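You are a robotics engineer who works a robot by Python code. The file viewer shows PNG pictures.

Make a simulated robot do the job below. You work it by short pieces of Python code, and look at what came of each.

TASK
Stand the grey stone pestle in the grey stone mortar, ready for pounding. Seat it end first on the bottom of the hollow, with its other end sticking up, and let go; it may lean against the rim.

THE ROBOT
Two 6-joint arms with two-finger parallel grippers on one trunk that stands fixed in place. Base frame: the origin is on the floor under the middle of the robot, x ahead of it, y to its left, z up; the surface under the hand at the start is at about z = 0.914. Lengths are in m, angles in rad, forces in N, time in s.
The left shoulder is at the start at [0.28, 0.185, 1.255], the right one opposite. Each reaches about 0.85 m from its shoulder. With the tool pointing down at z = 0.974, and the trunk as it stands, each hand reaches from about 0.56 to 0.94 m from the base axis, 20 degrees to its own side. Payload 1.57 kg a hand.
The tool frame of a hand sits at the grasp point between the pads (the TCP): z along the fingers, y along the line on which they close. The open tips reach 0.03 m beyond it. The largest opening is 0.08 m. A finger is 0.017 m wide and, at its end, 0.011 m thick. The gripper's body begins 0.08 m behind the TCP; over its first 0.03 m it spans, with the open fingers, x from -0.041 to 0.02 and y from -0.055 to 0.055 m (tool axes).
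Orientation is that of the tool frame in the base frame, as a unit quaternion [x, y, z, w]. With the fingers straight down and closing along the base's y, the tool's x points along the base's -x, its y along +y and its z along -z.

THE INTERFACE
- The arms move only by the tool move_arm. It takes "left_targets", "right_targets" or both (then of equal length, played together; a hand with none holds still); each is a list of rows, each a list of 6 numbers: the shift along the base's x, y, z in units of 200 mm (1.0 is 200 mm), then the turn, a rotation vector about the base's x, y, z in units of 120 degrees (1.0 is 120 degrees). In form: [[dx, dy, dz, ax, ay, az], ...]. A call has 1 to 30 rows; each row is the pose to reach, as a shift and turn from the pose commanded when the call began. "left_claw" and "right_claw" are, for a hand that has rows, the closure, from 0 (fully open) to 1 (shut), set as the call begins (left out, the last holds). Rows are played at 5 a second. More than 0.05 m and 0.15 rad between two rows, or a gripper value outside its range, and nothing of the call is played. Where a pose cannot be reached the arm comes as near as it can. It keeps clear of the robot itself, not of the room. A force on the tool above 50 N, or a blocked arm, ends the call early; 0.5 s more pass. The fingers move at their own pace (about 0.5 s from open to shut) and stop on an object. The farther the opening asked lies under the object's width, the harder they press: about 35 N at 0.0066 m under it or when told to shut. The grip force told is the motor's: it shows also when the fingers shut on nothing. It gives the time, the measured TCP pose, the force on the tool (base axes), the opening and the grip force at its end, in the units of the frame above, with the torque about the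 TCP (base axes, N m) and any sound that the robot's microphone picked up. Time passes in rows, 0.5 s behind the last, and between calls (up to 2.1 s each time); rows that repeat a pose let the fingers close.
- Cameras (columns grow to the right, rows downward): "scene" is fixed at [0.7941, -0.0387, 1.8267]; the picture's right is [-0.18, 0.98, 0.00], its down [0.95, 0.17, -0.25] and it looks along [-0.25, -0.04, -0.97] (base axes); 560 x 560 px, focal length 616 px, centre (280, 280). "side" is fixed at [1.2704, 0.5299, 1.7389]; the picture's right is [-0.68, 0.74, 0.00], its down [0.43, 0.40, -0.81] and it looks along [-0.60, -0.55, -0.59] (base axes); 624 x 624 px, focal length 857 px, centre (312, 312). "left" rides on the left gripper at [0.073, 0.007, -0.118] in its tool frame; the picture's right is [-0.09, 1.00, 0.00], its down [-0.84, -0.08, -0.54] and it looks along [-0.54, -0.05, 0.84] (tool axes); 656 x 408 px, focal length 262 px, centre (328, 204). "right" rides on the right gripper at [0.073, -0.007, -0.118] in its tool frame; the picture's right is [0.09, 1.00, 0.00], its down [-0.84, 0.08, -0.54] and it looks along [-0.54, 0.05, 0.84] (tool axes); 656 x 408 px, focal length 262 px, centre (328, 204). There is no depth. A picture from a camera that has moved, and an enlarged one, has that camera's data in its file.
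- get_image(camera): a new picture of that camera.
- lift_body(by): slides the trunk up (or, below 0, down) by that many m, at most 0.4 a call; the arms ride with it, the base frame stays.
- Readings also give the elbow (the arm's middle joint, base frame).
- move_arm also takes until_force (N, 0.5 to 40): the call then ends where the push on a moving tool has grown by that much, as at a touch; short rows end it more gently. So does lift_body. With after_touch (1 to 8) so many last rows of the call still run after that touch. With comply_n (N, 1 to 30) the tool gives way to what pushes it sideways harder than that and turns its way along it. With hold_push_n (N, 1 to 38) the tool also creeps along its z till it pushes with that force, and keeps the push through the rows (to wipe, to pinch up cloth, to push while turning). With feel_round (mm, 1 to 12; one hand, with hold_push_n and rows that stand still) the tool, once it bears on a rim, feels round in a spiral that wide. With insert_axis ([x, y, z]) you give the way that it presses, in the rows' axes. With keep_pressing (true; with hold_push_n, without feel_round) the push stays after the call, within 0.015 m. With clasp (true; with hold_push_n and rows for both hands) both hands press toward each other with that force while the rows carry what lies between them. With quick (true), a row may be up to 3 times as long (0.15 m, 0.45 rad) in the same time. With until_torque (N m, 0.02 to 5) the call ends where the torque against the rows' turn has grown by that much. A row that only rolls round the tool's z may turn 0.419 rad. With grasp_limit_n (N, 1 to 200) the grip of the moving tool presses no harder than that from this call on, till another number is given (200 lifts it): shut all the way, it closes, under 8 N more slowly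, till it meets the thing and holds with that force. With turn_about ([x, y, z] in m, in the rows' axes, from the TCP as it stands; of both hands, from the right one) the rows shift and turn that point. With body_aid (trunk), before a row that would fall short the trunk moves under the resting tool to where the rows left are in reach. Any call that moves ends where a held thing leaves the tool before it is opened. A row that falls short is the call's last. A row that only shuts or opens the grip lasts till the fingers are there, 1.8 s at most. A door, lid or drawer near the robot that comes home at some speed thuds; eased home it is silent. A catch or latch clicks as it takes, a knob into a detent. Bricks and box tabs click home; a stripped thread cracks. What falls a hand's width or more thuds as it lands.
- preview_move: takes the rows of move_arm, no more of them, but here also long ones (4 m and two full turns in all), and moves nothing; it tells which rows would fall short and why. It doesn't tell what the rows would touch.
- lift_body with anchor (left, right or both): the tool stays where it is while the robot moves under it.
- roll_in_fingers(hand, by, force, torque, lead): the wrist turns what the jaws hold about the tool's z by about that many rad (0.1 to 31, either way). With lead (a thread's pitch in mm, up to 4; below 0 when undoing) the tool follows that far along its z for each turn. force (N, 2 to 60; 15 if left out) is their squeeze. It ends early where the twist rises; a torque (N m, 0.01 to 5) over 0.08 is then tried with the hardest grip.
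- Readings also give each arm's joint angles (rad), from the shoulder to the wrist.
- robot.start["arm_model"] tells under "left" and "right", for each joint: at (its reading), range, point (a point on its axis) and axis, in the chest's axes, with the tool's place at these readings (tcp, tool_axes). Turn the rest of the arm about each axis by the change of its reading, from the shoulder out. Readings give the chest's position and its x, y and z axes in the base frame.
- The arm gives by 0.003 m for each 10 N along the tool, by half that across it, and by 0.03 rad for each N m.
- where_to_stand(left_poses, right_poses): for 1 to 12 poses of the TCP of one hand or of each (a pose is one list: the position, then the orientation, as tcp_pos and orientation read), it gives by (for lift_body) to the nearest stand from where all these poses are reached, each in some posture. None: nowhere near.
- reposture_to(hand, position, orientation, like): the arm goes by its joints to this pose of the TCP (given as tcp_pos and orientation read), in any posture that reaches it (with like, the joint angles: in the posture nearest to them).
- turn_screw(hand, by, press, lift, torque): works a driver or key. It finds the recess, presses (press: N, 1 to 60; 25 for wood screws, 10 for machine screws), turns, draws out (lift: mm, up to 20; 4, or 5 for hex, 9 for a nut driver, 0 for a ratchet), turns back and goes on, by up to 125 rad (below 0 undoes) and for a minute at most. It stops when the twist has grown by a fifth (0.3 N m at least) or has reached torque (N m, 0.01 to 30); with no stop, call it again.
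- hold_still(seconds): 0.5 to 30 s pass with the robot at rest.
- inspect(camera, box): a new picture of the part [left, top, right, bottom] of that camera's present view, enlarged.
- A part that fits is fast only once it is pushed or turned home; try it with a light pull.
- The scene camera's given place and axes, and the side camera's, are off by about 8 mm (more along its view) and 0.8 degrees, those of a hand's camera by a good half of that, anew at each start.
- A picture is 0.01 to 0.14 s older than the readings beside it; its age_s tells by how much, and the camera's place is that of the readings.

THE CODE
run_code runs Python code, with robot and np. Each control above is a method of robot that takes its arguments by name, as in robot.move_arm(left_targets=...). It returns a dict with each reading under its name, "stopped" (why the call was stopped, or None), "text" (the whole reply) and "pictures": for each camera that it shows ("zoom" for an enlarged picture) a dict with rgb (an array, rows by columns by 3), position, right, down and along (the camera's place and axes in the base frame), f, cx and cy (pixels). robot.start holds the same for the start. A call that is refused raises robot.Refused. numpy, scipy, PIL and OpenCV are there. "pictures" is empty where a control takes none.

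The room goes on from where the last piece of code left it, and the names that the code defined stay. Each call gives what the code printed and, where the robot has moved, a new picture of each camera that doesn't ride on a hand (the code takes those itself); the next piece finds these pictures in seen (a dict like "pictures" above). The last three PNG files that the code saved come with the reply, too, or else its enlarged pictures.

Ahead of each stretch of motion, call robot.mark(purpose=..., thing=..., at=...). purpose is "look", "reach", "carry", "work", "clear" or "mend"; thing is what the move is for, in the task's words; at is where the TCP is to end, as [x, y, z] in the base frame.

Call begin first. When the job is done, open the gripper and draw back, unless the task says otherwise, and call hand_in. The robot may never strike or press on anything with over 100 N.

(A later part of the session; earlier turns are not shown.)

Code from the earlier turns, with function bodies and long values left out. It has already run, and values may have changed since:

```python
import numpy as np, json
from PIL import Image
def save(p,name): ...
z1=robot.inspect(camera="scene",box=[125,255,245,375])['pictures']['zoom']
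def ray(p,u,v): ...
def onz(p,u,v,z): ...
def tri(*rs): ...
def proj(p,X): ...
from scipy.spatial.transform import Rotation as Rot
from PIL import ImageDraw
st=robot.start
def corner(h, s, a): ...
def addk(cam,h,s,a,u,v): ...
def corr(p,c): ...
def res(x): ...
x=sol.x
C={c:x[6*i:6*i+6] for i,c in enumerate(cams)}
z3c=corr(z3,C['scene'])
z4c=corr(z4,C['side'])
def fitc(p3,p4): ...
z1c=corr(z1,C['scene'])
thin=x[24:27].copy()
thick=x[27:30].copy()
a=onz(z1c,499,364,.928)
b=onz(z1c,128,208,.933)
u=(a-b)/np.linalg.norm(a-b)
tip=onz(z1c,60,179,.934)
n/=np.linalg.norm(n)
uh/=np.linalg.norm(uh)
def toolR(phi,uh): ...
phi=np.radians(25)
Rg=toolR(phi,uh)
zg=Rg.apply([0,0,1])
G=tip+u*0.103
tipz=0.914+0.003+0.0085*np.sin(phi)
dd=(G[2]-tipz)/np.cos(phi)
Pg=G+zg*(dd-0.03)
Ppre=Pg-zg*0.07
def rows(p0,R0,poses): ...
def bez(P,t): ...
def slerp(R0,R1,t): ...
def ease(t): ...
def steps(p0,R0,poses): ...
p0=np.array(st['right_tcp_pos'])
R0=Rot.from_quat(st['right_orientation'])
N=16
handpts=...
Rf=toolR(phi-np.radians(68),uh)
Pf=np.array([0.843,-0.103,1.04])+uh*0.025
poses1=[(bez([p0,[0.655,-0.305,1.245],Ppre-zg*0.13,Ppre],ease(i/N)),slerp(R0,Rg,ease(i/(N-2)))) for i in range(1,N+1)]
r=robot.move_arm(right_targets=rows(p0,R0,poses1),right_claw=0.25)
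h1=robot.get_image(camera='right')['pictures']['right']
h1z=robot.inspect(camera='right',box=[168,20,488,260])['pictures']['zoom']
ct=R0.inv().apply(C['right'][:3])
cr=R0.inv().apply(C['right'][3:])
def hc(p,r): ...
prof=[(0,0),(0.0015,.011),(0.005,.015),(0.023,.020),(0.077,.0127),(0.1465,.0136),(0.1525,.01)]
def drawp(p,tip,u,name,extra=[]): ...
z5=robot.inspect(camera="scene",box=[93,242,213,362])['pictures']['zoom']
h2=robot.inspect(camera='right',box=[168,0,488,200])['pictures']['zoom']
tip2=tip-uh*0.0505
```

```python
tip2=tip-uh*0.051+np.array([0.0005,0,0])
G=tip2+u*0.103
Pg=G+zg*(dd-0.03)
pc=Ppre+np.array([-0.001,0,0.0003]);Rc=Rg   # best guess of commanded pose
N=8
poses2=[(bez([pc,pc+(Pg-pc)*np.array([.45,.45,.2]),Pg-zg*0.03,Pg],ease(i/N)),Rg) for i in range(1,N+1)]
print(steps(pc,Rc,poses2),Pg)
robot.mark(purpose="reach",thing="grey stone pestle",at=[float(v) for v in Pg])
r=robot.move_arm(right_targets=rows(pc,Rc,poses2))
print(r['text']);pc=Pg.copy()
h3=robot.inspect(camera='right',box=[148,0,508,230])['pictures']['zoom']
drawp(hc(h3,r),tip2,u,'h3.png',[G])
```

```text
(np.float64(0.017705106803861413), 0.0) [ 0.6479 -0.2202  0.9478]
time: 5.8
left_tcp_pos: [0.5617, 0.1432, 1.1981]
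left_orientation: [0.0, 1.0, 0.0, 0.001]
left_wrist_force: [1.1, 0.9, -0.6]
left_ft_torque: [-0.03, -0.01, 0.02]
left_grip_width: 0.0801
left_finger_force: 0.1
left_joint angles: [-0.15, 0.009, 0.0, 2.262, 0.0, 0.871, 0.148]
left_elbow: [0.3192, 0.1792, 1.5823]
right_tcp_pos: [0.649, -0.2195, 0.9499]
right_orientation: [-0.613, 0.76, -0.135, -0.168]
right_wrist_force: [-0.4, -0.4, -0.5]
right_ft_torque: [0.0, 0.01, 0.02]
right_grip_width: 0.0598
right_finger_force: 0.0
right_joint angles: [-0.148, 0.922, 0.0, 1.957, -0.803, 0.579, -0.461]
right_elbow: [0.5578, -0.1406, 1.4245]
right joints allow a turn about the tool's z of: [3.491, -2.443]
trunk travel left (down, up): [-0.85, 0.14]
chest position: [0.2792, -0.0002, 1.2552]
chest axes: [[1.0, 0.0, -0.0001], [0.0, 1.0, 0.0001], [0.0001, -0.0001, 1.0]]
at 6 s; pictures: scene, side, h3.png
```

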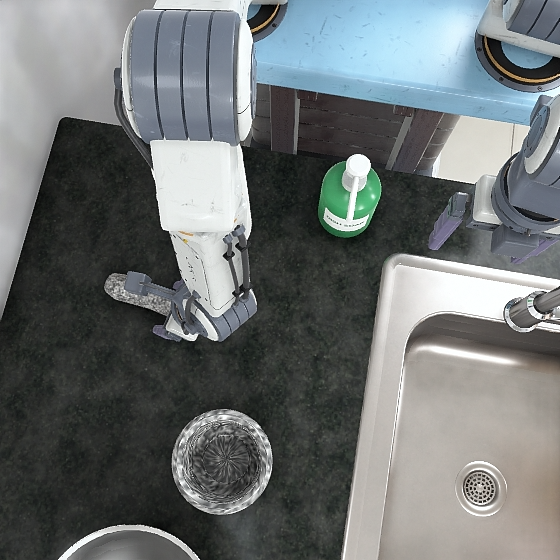

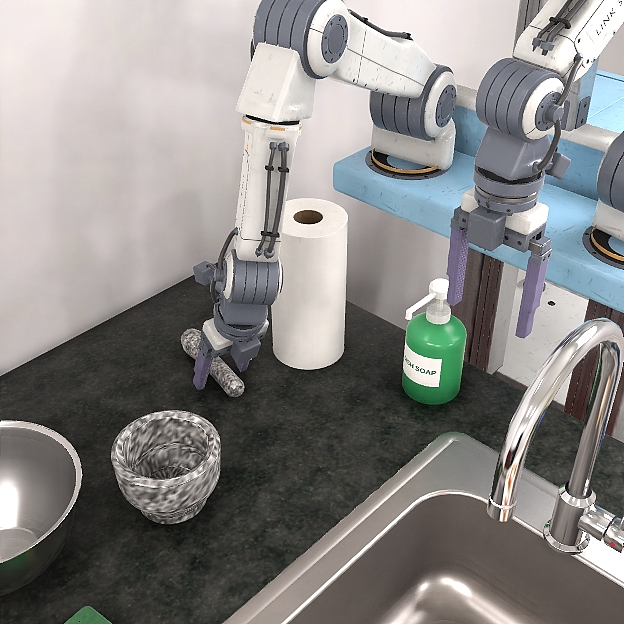

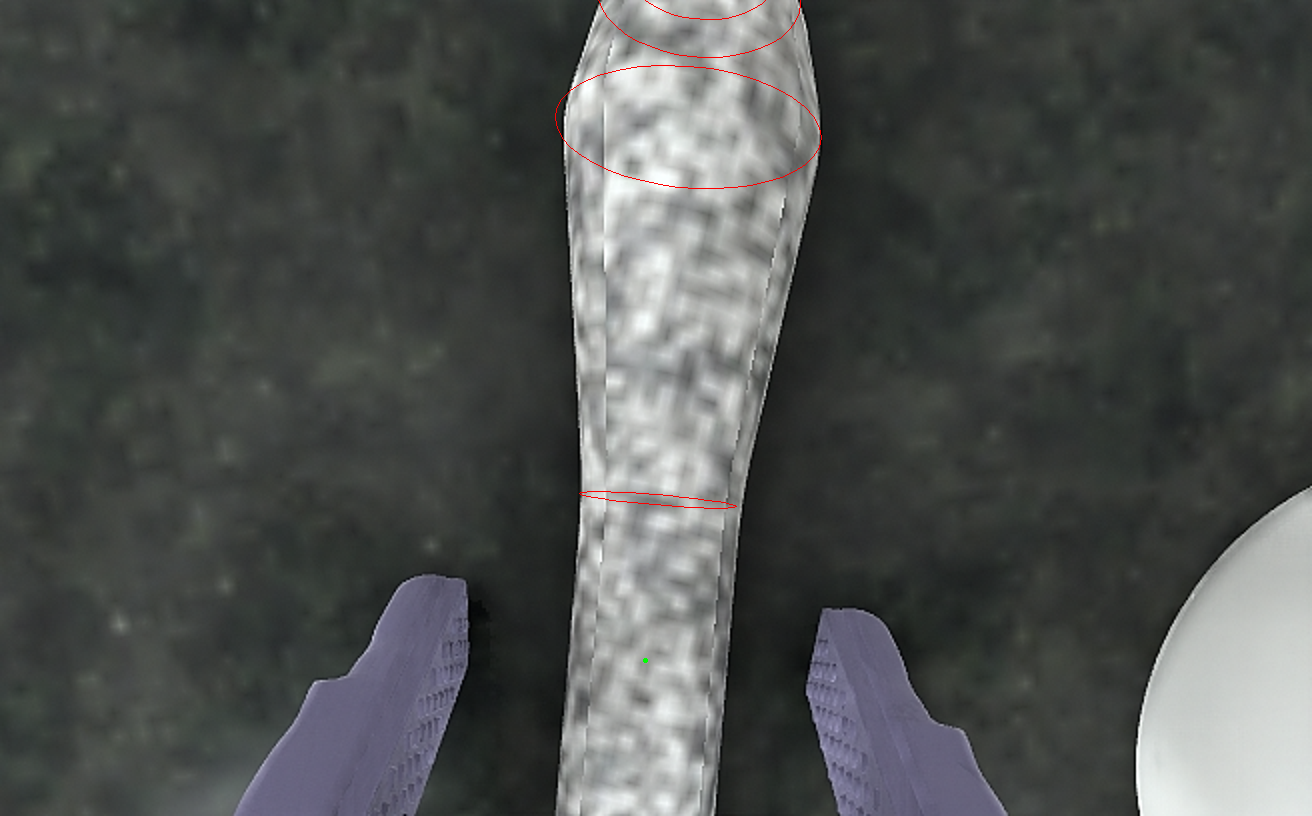

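```python
g=robot.get_image(camera='right');print(g['text'][:600])
now=np.array(g.get('right_tcp_pos',r['right_tcp_pos']))
d=np.clip(Pg-now,-0.0015,0.0015);print(d)
r=robot.move_arm(right_targets=[list(d/0.2)+[0,0,0]]*3,right_claw=1.0)
print(r['text']);rg=r
h3=robot.inspect(camera='right',box=[148,0,508,230])['pictures']['zoom']
drawp(hc(h3,r),tip2,u,'h3.png',[G])
z6=robot.inspect(camera="side",box=[160,305,270,415])['pictures']['zoom'];save(z6,'z6.png')
```

```text
taken
[-0.0011 -0.0007 -0.0015]
time: 6.4
left_tcp_pos: [0.5616, 0.1433, 1.1981]
left_orientation: [0.0, 1.0, 0.0, 0.001]
left_wrist_force: [0.2, 0.1, 0.3]
left_mean force: [-0.03, -0.09, -0.1]
left_ft_torque: [-0.01, -0.03, -0.04]
left_grip_width: 0.0801
left_finger_force: 0.0
left_joint angles: [-0.15, 0.009, 0.0, 2.262, 0.0, 0.871, 0.15]
left_elbow: [0.3192, 0.1792, 1.5823]
right_tcp_pos: [0.6478, -0.2206, 0.9466]
right_orientation: [-0.613, 0.76, -0.136, -0.168]
right_wrist_force: [0.6, -0.4, 2.6]
right_mean force: [0.46, -0.18, 2.71]
right_ft_torque: [0.01, -0.02, -0.08]
right_grip_width: 0.0266
right_finger_force: 34.6
right_joint angles: [-0.148, 0.925, 0.0, 1.958, -0.812, 0.576, -0.452]
right_elbow: [0.5609, -0.1426, 1.4253]
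right joints allow a turn about the tool's z of: [3.316, -2.443]
trunk travel left (down, up): [-0.85, 0.14]
chest position: [0.2792, -0.0001, 1.2553]
chest axes: [[1.0, 0.0, 0.0], [0.0, 1.0, 0.0], [0.0, 0.0, 1.0]]
at 6 s; pictures: scene, side, h3.png, z6.png
```

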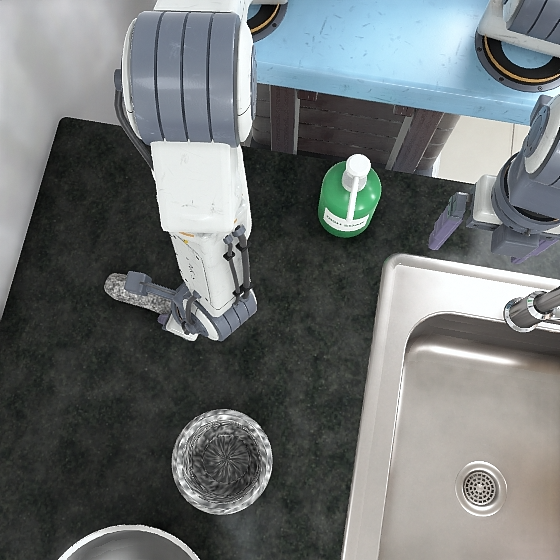

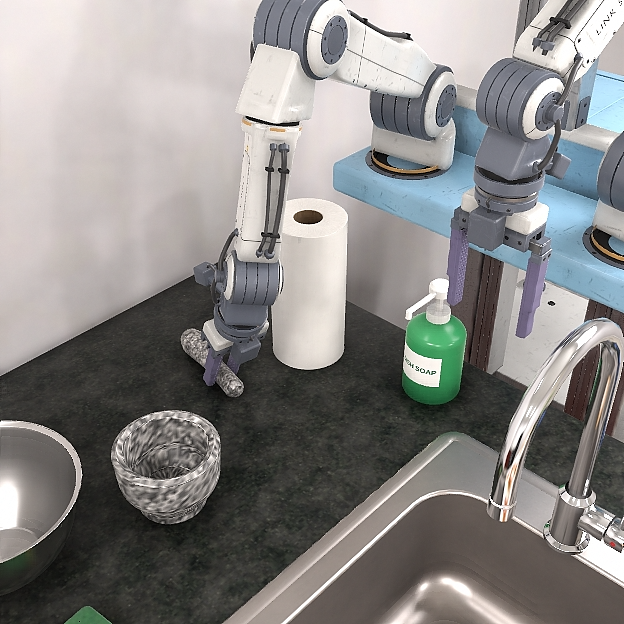

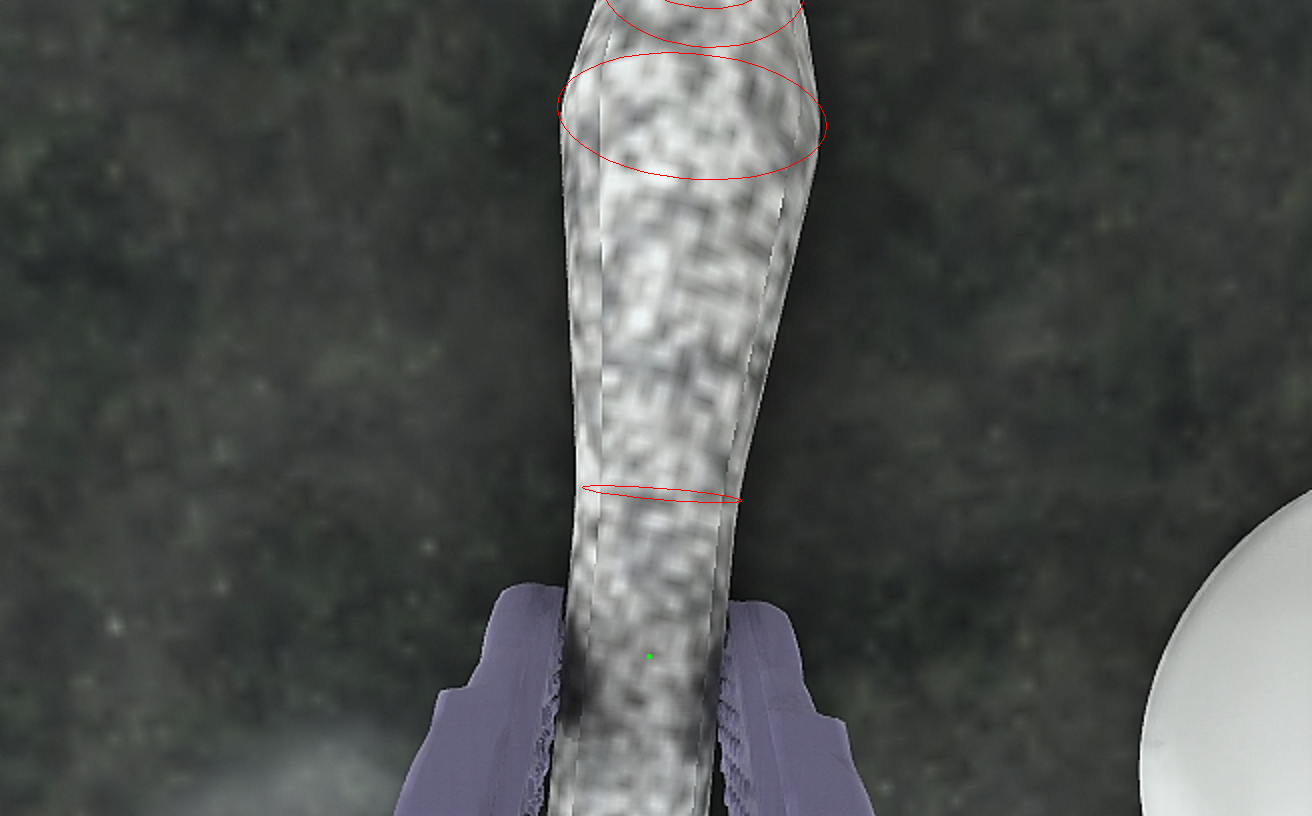

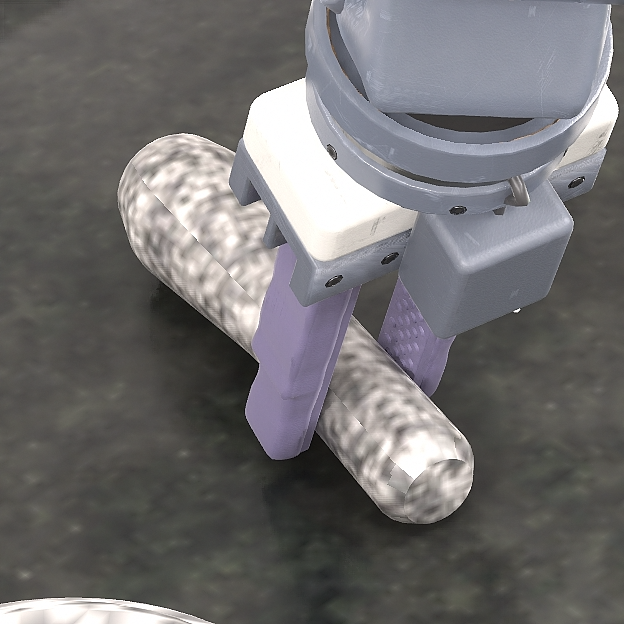

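```python
pc=np.array(rg['right_tcp_pos'])+[0,0,-0.0004];Rc=Rg
tipT=Rg.inv().apply(tip2-np.array(rg['right_tcp_pos']));tipT[1]=0;uT=Rg.inv().apply(u)
print(tipT,uT)
Mc=np.array([0.8433,-0.1034,0]);ax=np.cross(uh,[0,0,1])
lam0=np.arccos(u[2])
def Rlam(l): return Rot.from_rotvec(ax*(lam0-np.radians(l)))*Rg
Ra=Rlam(22);print(Ra.apply(uT))
tipA=Mc+uh*(-0.008)+[0,0,1.018]
Pa=tipA-Ra.apply(tipT)
N=18
poses3=[(bez([pc,pc+[0.01,0.005,0.14],Pa+[-0.05,-0.02,0.075],Pa],ease(i/N)),slerp(Rg,Ra,ease((i-1)/(N-2)))) for i in range(1,N+1)]
print(steps(pc,Rc,poses3))
e1=np.array([0,1.,0]);e2=np.cross(uT,e1)
pp=np.array([tipT+uT*s+rr*(np.cos(t)*e1+np.sin(t)*e2) for s,rr in prof for t in np.linspace(0,2*np.pi,24)])
for p,R in poses3:
    Q=p+R.apply(pp);rad=np.linalg.norm(Q[:,:2]-Mc[:2],axis=1)
    dm=np.hypot(np.maximum(np.abs(rad-.058)-.007,0),np.maximum(Q[:,2]-1.002,0)).min()
    print(p,p+R.apply(tipT),round(Q[:,2].min(),3),round(dm,3))
Rb=Rlam(33)
print(robot.preview_move(right_targets=rows(pc,Rc,poses3+[(Pa-[0,0,.09],Ra),(tipA-[0,0,.09]-Rb.apply(tipT),Rb)]))['text'])
def drawm(p,name,rings,k=2):
    im=Image.fromarray(p['rgb'].astype(np.uint8));im=im.resize((im.width*k,im.height*k));d=ImageDraw.Draw(im)
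    for rr,zz in rings:
        d.line([tuple(k*proj(p,Mc+[rr*np.cos(t),rr*np.sin(t),zz])) for t in np.linspace(0,2*np.pi,60)],fill=(255,0,0))
    im.save(name)
rings=[(0.0514,1.002),(0.0315,0.934),(0.047,0.958)]
h1c=corr(h1,np.r_[Rg.apply(ct),Rg.apply(cr)])
drawm(h1c,'m1.png',rings);drawm(z4c,'m2.png',rings);drawm(z3c,'m3.png',rings)
```

```text
[0.0951 0.     0.0582] [-0.9221  0.     -0.387 ]
[0.0805 0.3659 0.9272]
(np.float64(0.029281166569688936), 0.10112010379463929)
[ 0.6488 -0.22    0.9568] [ 0.625  -0.3282  0.9442] 0.923 0.127
[ 0.651  -0.2186  0.9716] [ 0.6273 -0.3263  0.955 ] 0.935 0.124
[ 0.6551 -0.2157  0.9899] [ 0.6317 -0.3224  0.9676] 0.949 0.119
[ 0.6616 -0.211   1.0108] [ 0.6385 -0.316   0.9813] 0.964 0.111
[ 0.6708 -0.2042  1.0332] [ 0.6483 -0.3067  0.9955] 0.98 0.101
[ 0.6828 -0.1953  1.0561] [ 0.6611 -0.2942  1.0094] 0.996 0.095
[ 0.6975 -0.1845  1.0784] [ 0.6767 -0.2787  1.0224] 1.01 0.094
[ 0.7142 -0.1722  1.099 ] [ 0.6948 -0.2606  1.0338] 1.023 0.102
[ 0.7324 -0.159   1.117 ] [ 0.7145 -0.2405  1.0429] 1.033 0.097
[ 0.7513 -0.1456  1.1315] [ 0.7351 -0.2193  1.0494] 1.041 0.08
[ 0.77   -0.1325  1.1419] [ 0.7556 -0.198   1.0528] 1.046 0.064
[ 0.7876 -0.1206  1.1481] [ 0.7751 -0.1776  1.0531] 1.047 0.05
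[ 0.8035 -0.1103  1.1502] [ 0.7928 -0.159   1.0504] 1.045 0.043
[ 0.8172 -0.1018  1.1486] [ 0.8082 -0.1428  1.0453] 1.041 0.039
[ 0.8283 -0.0954  1.1442] [ 0.8208 -0.1296  1.0384] 1.035 0.038
[ 0.837  -0.0908  1.1382] [ 0.8306 -0.1196  1.0307] 1.028 0.039
[ 0.8431 -0.0879  1.1318] [ 0.8376 -0.1129  1.0233] 1.021 0.04
[ 0.8471 -0.0862  1.1265] [ 0.8416 -0.1112  1.018 ] 1.015 0.04
every row is in reach
at 6 s; pictures: scene, side, m1.png, m2.png, m3.png
```

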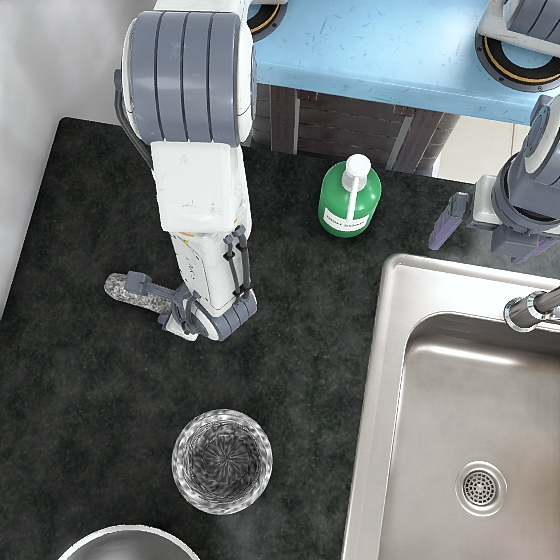

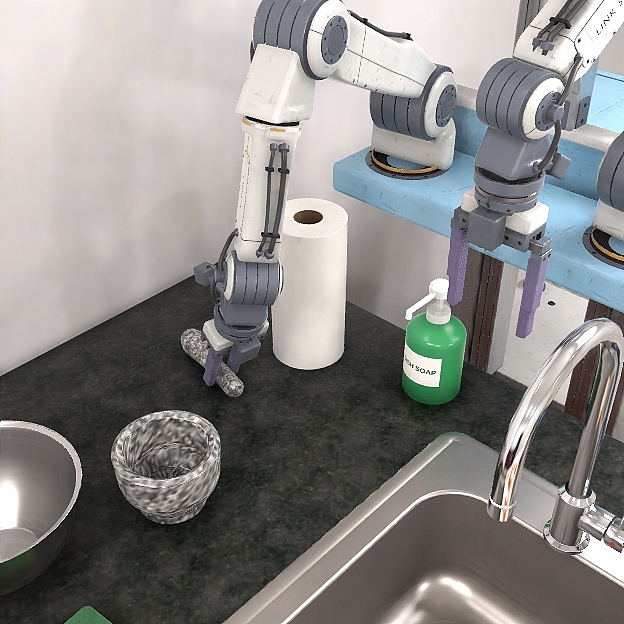

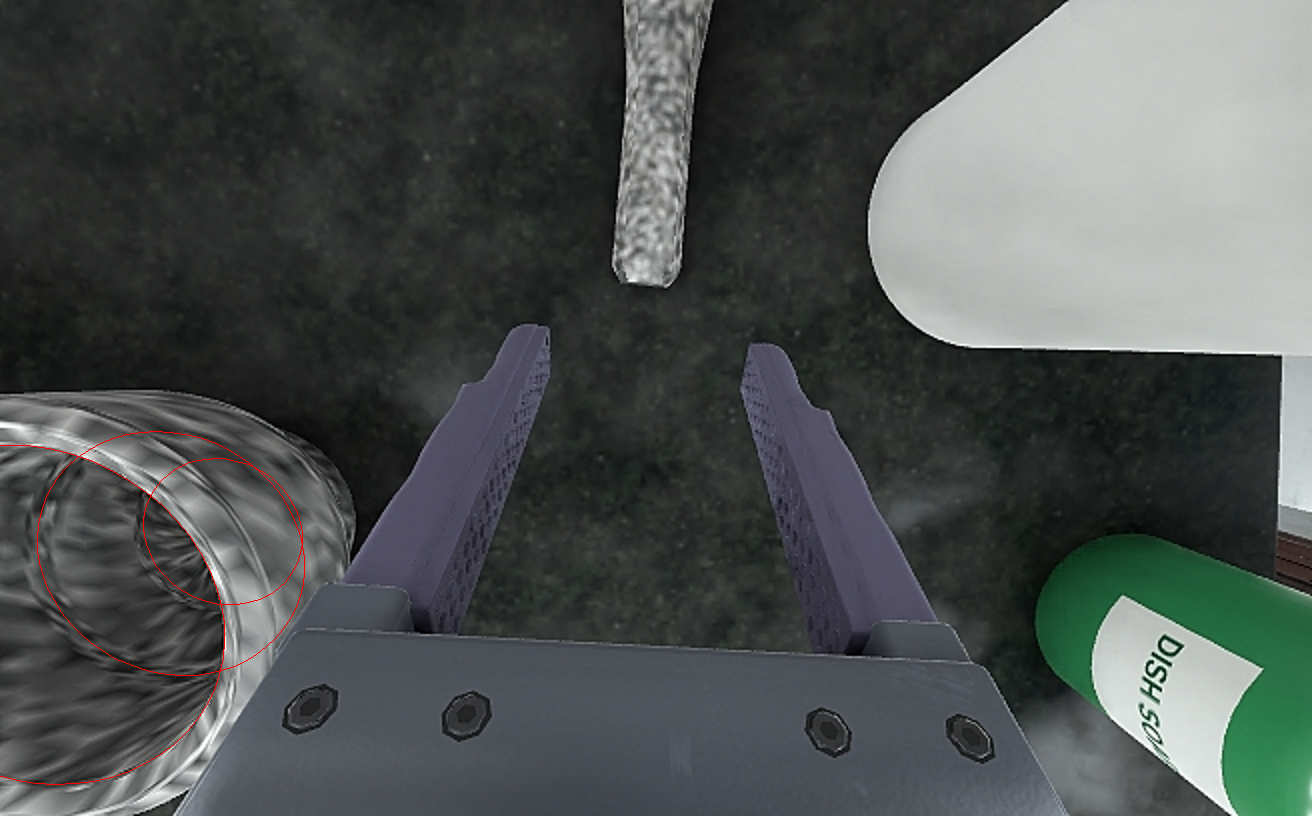

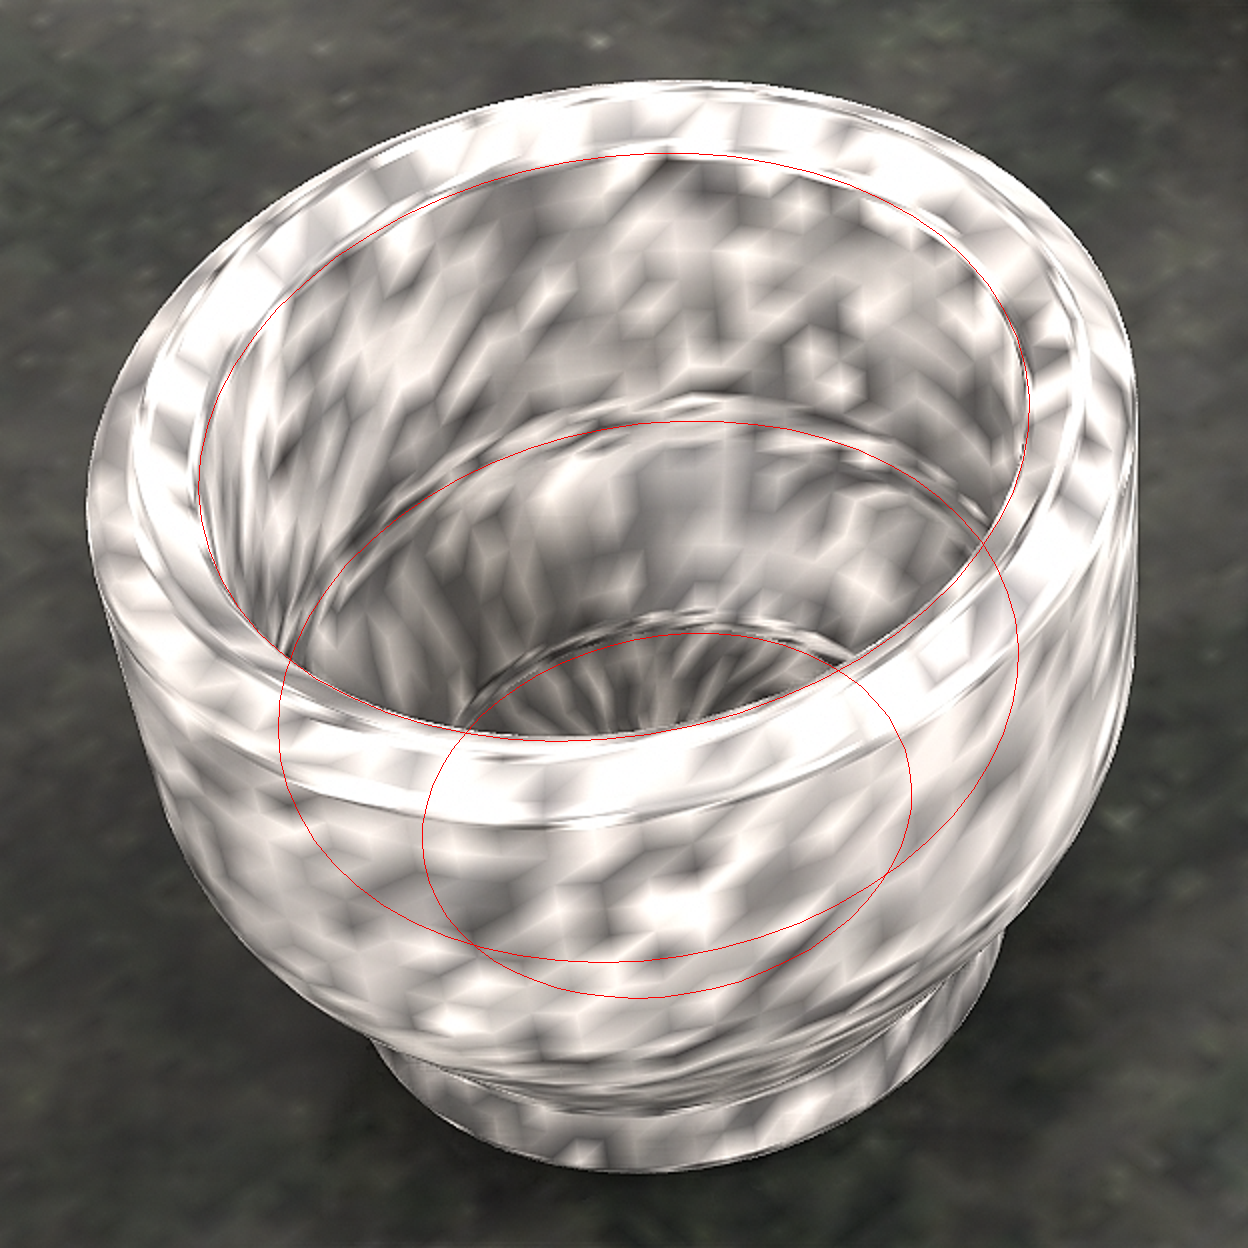

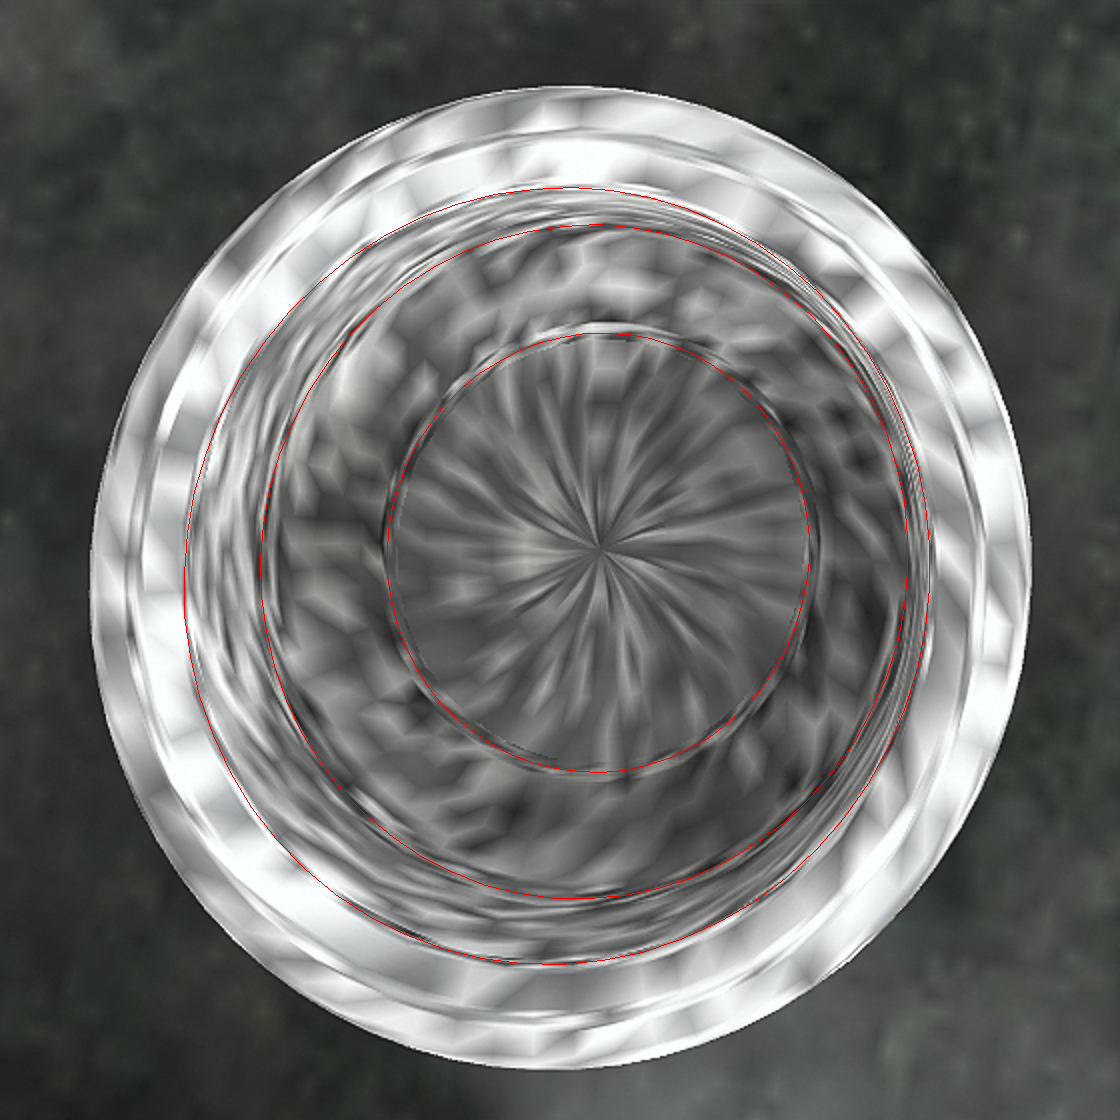

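```python
Ra=Rlam(26);Pa=tipA-Ra.apply(tipT)
poses3=[(bez([pc,pc+[0.01,0.005,0.14],Pa+[-0.05,-0.02,0.075],Pa],ease(i/N)),slerp(Rg,Ra,ease((i-1)/(N-2)))) for i in range(1,N+1)]
robot.mark(purpose="carry",thing="grey stone pestle",at=[float(v) for v in Pa-[0,0,0.08]])
r=robot.move_arm(right_targets=rows(pc,Rc,poses3))
print(r['text']);pc=Pa.copy();Rc=Ra;print(Pa,Ra.as_quat())
def look(r):
    p=np.array(r['right_tcp_pos']);R=Rot.from_quat(r['right_orientation'])
    t=p+R.apply(tipT);uu=R.apply(uT);print('tip',t,'tilt',np.degrees(np.arccos(uu[2])))
    h=robot.get_image(camera='right')['pictures']['right']
    drawp(hc(h,r),t,uu,'h.png')
    z=robot.inspect(camera="side",box=[60,320,280,540])['pictures']['zoom']
    drawp(corr(z,C['side']),t,uu,'s.png')
    return h,z
h,z=look(r)
```

```text
time: 10.5
left_tcp_pos: [0.5618, 0.1433, 1.1981]
left_orientation: [0.0, 1.0, 0.0, 0.001]
left_wrist_force: [1.3, -0.3, 0.1]
left_ft_torque: [0.03, 0.02, 0.01]
left_grip_width: 0.0801
left_finger_force: 0.1
left_joint angles: [-0.15, 0.009, 0.0, 2.262, 0.0, 0.871, 0.15]
left_elbow: [0.3192, 0.1792, 1.5823]
right_tcp_pos: [0.85, -0.0795, 1.1256]
right_orientation: [-0.585, 0.731, 0.221, 0.273]
right_wrist_force: [-0.8, 0.6, -3.1]
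right_ft_torque: [0.0, 0.01, -0.03]
right_grip_width: 0.0266
right_finger_force: 35.3
right_joint angles: [0.07, 0.899, 0.0, 1.278, 0.857, 1.042, -1.902]
right_elbow: [0.5602, -0.207, 1.431]
right joints allow a turn about the tool's z of: [4.887, -1.047]
trunk travel left (down, up): [-0.85, 0.14]
chest position: [0.2793, -0.0001, 1.2552]
chest axes: [[1.0, 0.0, -0.0002], [0.0, 1.0, 0.0], [0.0002, 0.0, 1.0]]
[ 0.8487 -0.0789  1.1245] [-0.5864  0.7295  0.2206  0.2744]
tip [ 0.8424 -0.1119  1.0192] tilt 26.105354380451725
at 10 s; pictures: scene, side, h.png, s.png
```

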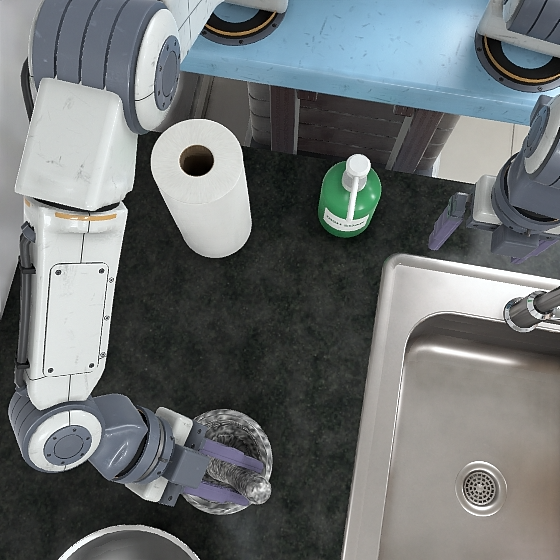

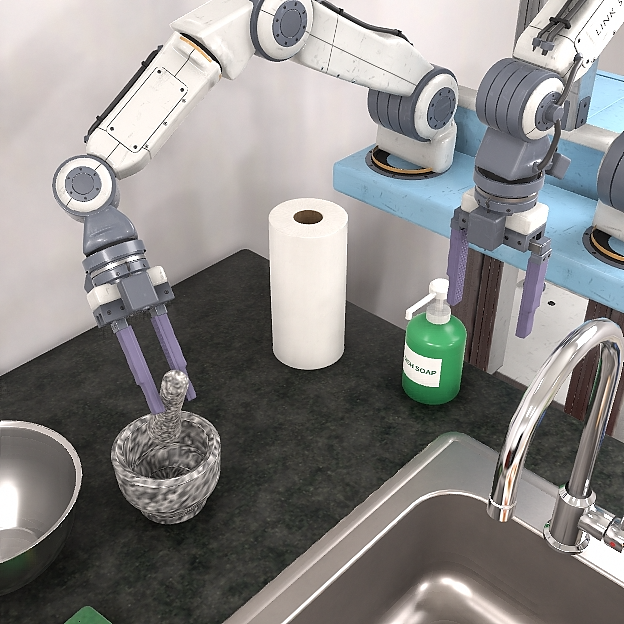

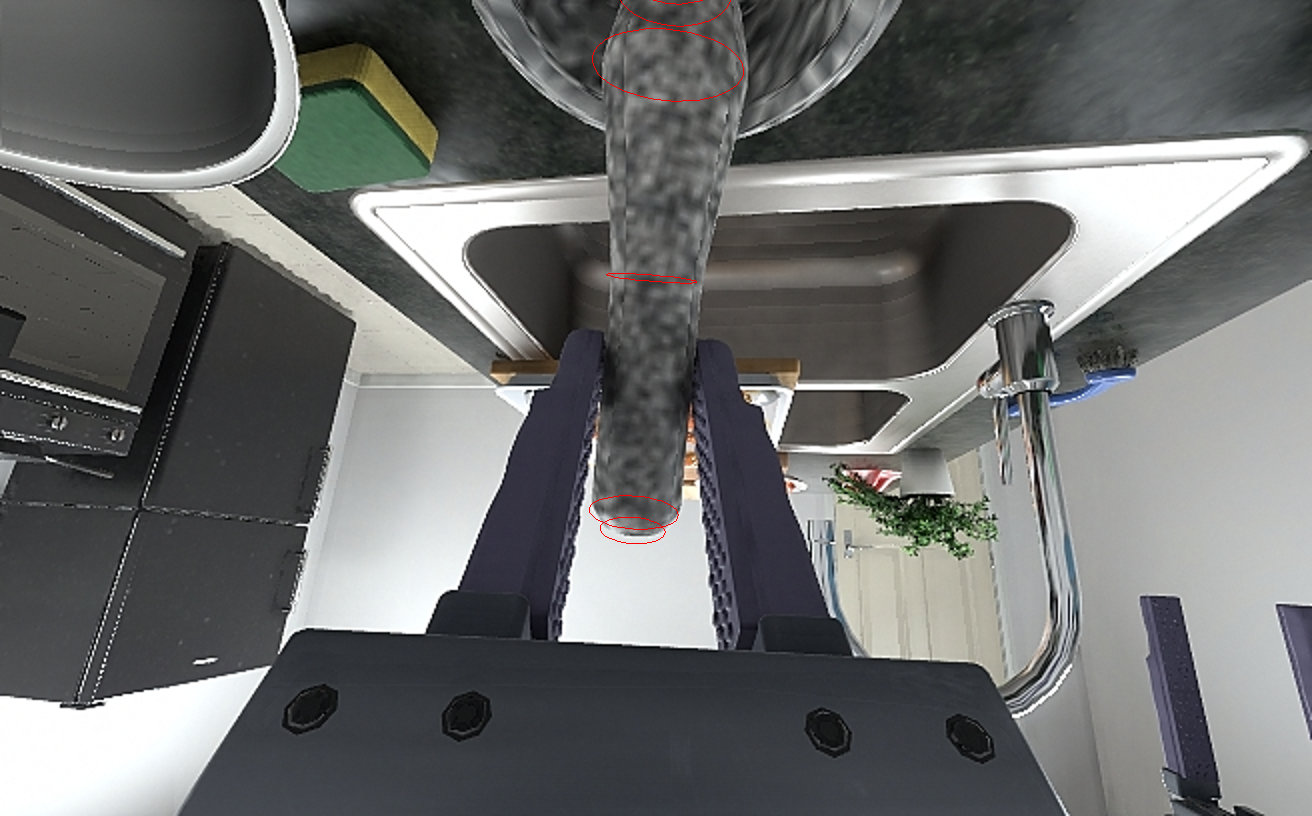

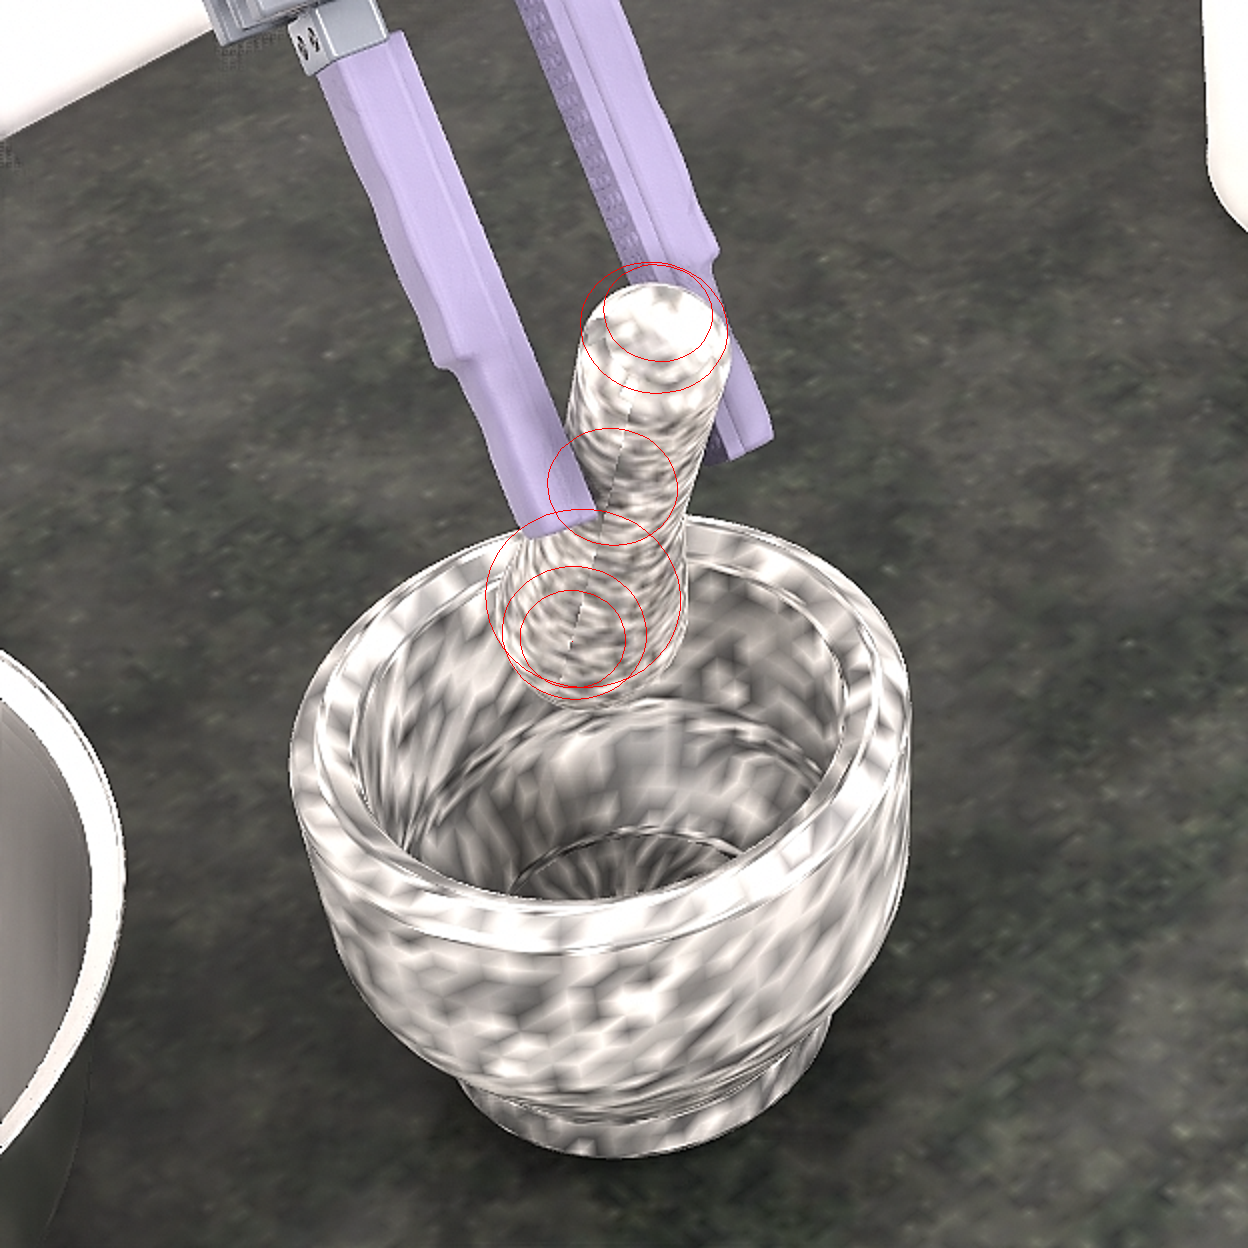

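```python
zs=[1.008,0.996,0.984,0.972,0.961,0.952,0.947,0.944,0.9415,0.939,0.9365,0.934,0.9315,0.929,0.9265]
poses4=[]
for i,zz in enumerate(zs):
    R=Rlam(26+5*min(1,(i+1)/6));t=Mc+uh*(-0.008)+[0,0,zz]
    poses4.append((t-R.apply(tipT),R))
robot.mark(purpose="carry",thing="grey stone pestle",at=[float(v) for v in poses4[9][0]])
r=robot.move_arm(right_targets=rows(pc,Rc,poses4),until_force=3.5)
print(r['text'])
h,z=look(r)
z7=robot.inspect(camera="scene",box=[150,390,300,540])['pictures']['zoom'];save(z7,'z7.png')
```

```text
time: 14.7
left_tcp_pos: [0.5617, 0.1433, 1.1979]
left_orientation: [0.0, 1.0, 0.0, 0.001]
left_wrist_force: [0.1, -0.3, -0.5]
left_ft_torque: [0.0, 0.05, 0.02]
left_grip_width: 0.0801
left_finger_force: 0.2
left_joint angles: [-0.15, 0.009, 0.0, 2.262, 0.0, 0.871, 0.15]
left_elbow: [0.3192, 0.1792, 1.5823]
right_tcp_pos: [0.8507, -0.0692, 1.0453]
right_orientation: [-0.595, 0.741, 0.194, 0.243]
right_wrist_force: [-0.5, 0.6, -2.6]
right_ft_torque: [0.02, 0.0, -0.02]
right_grip_width: 0.0266
right_finger_force: 35.1
right_joint angles: [0.024, 1.028, 0.0, 1.264, 0.829, 0.904, -1.929]
right_elbow: [0.5799, -0.1925, 1.3944]
right joints allow a turn about the tool's z of: [4.887, -1.047]
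trunk travel left (down, up): [-0.85, 0.14]
chest position: [0.2793, -0.0001, 1.2551]
chest axes: [[1.0, 0.0, -0.0002], [0.0, 1.0, 0.0], [0.0002, 0.0, 1.0]]
stopped in row 10 (right hand): the force on the tool changed by as much as was asked; the commanded pose now lies on the row's line, as far along as the tool got
tip [ 0.8417 -0.1105  0.9421] tilt 30.99578161162998
at 15 s; pictures: scene, side, h.png, s.png, z7.png
```

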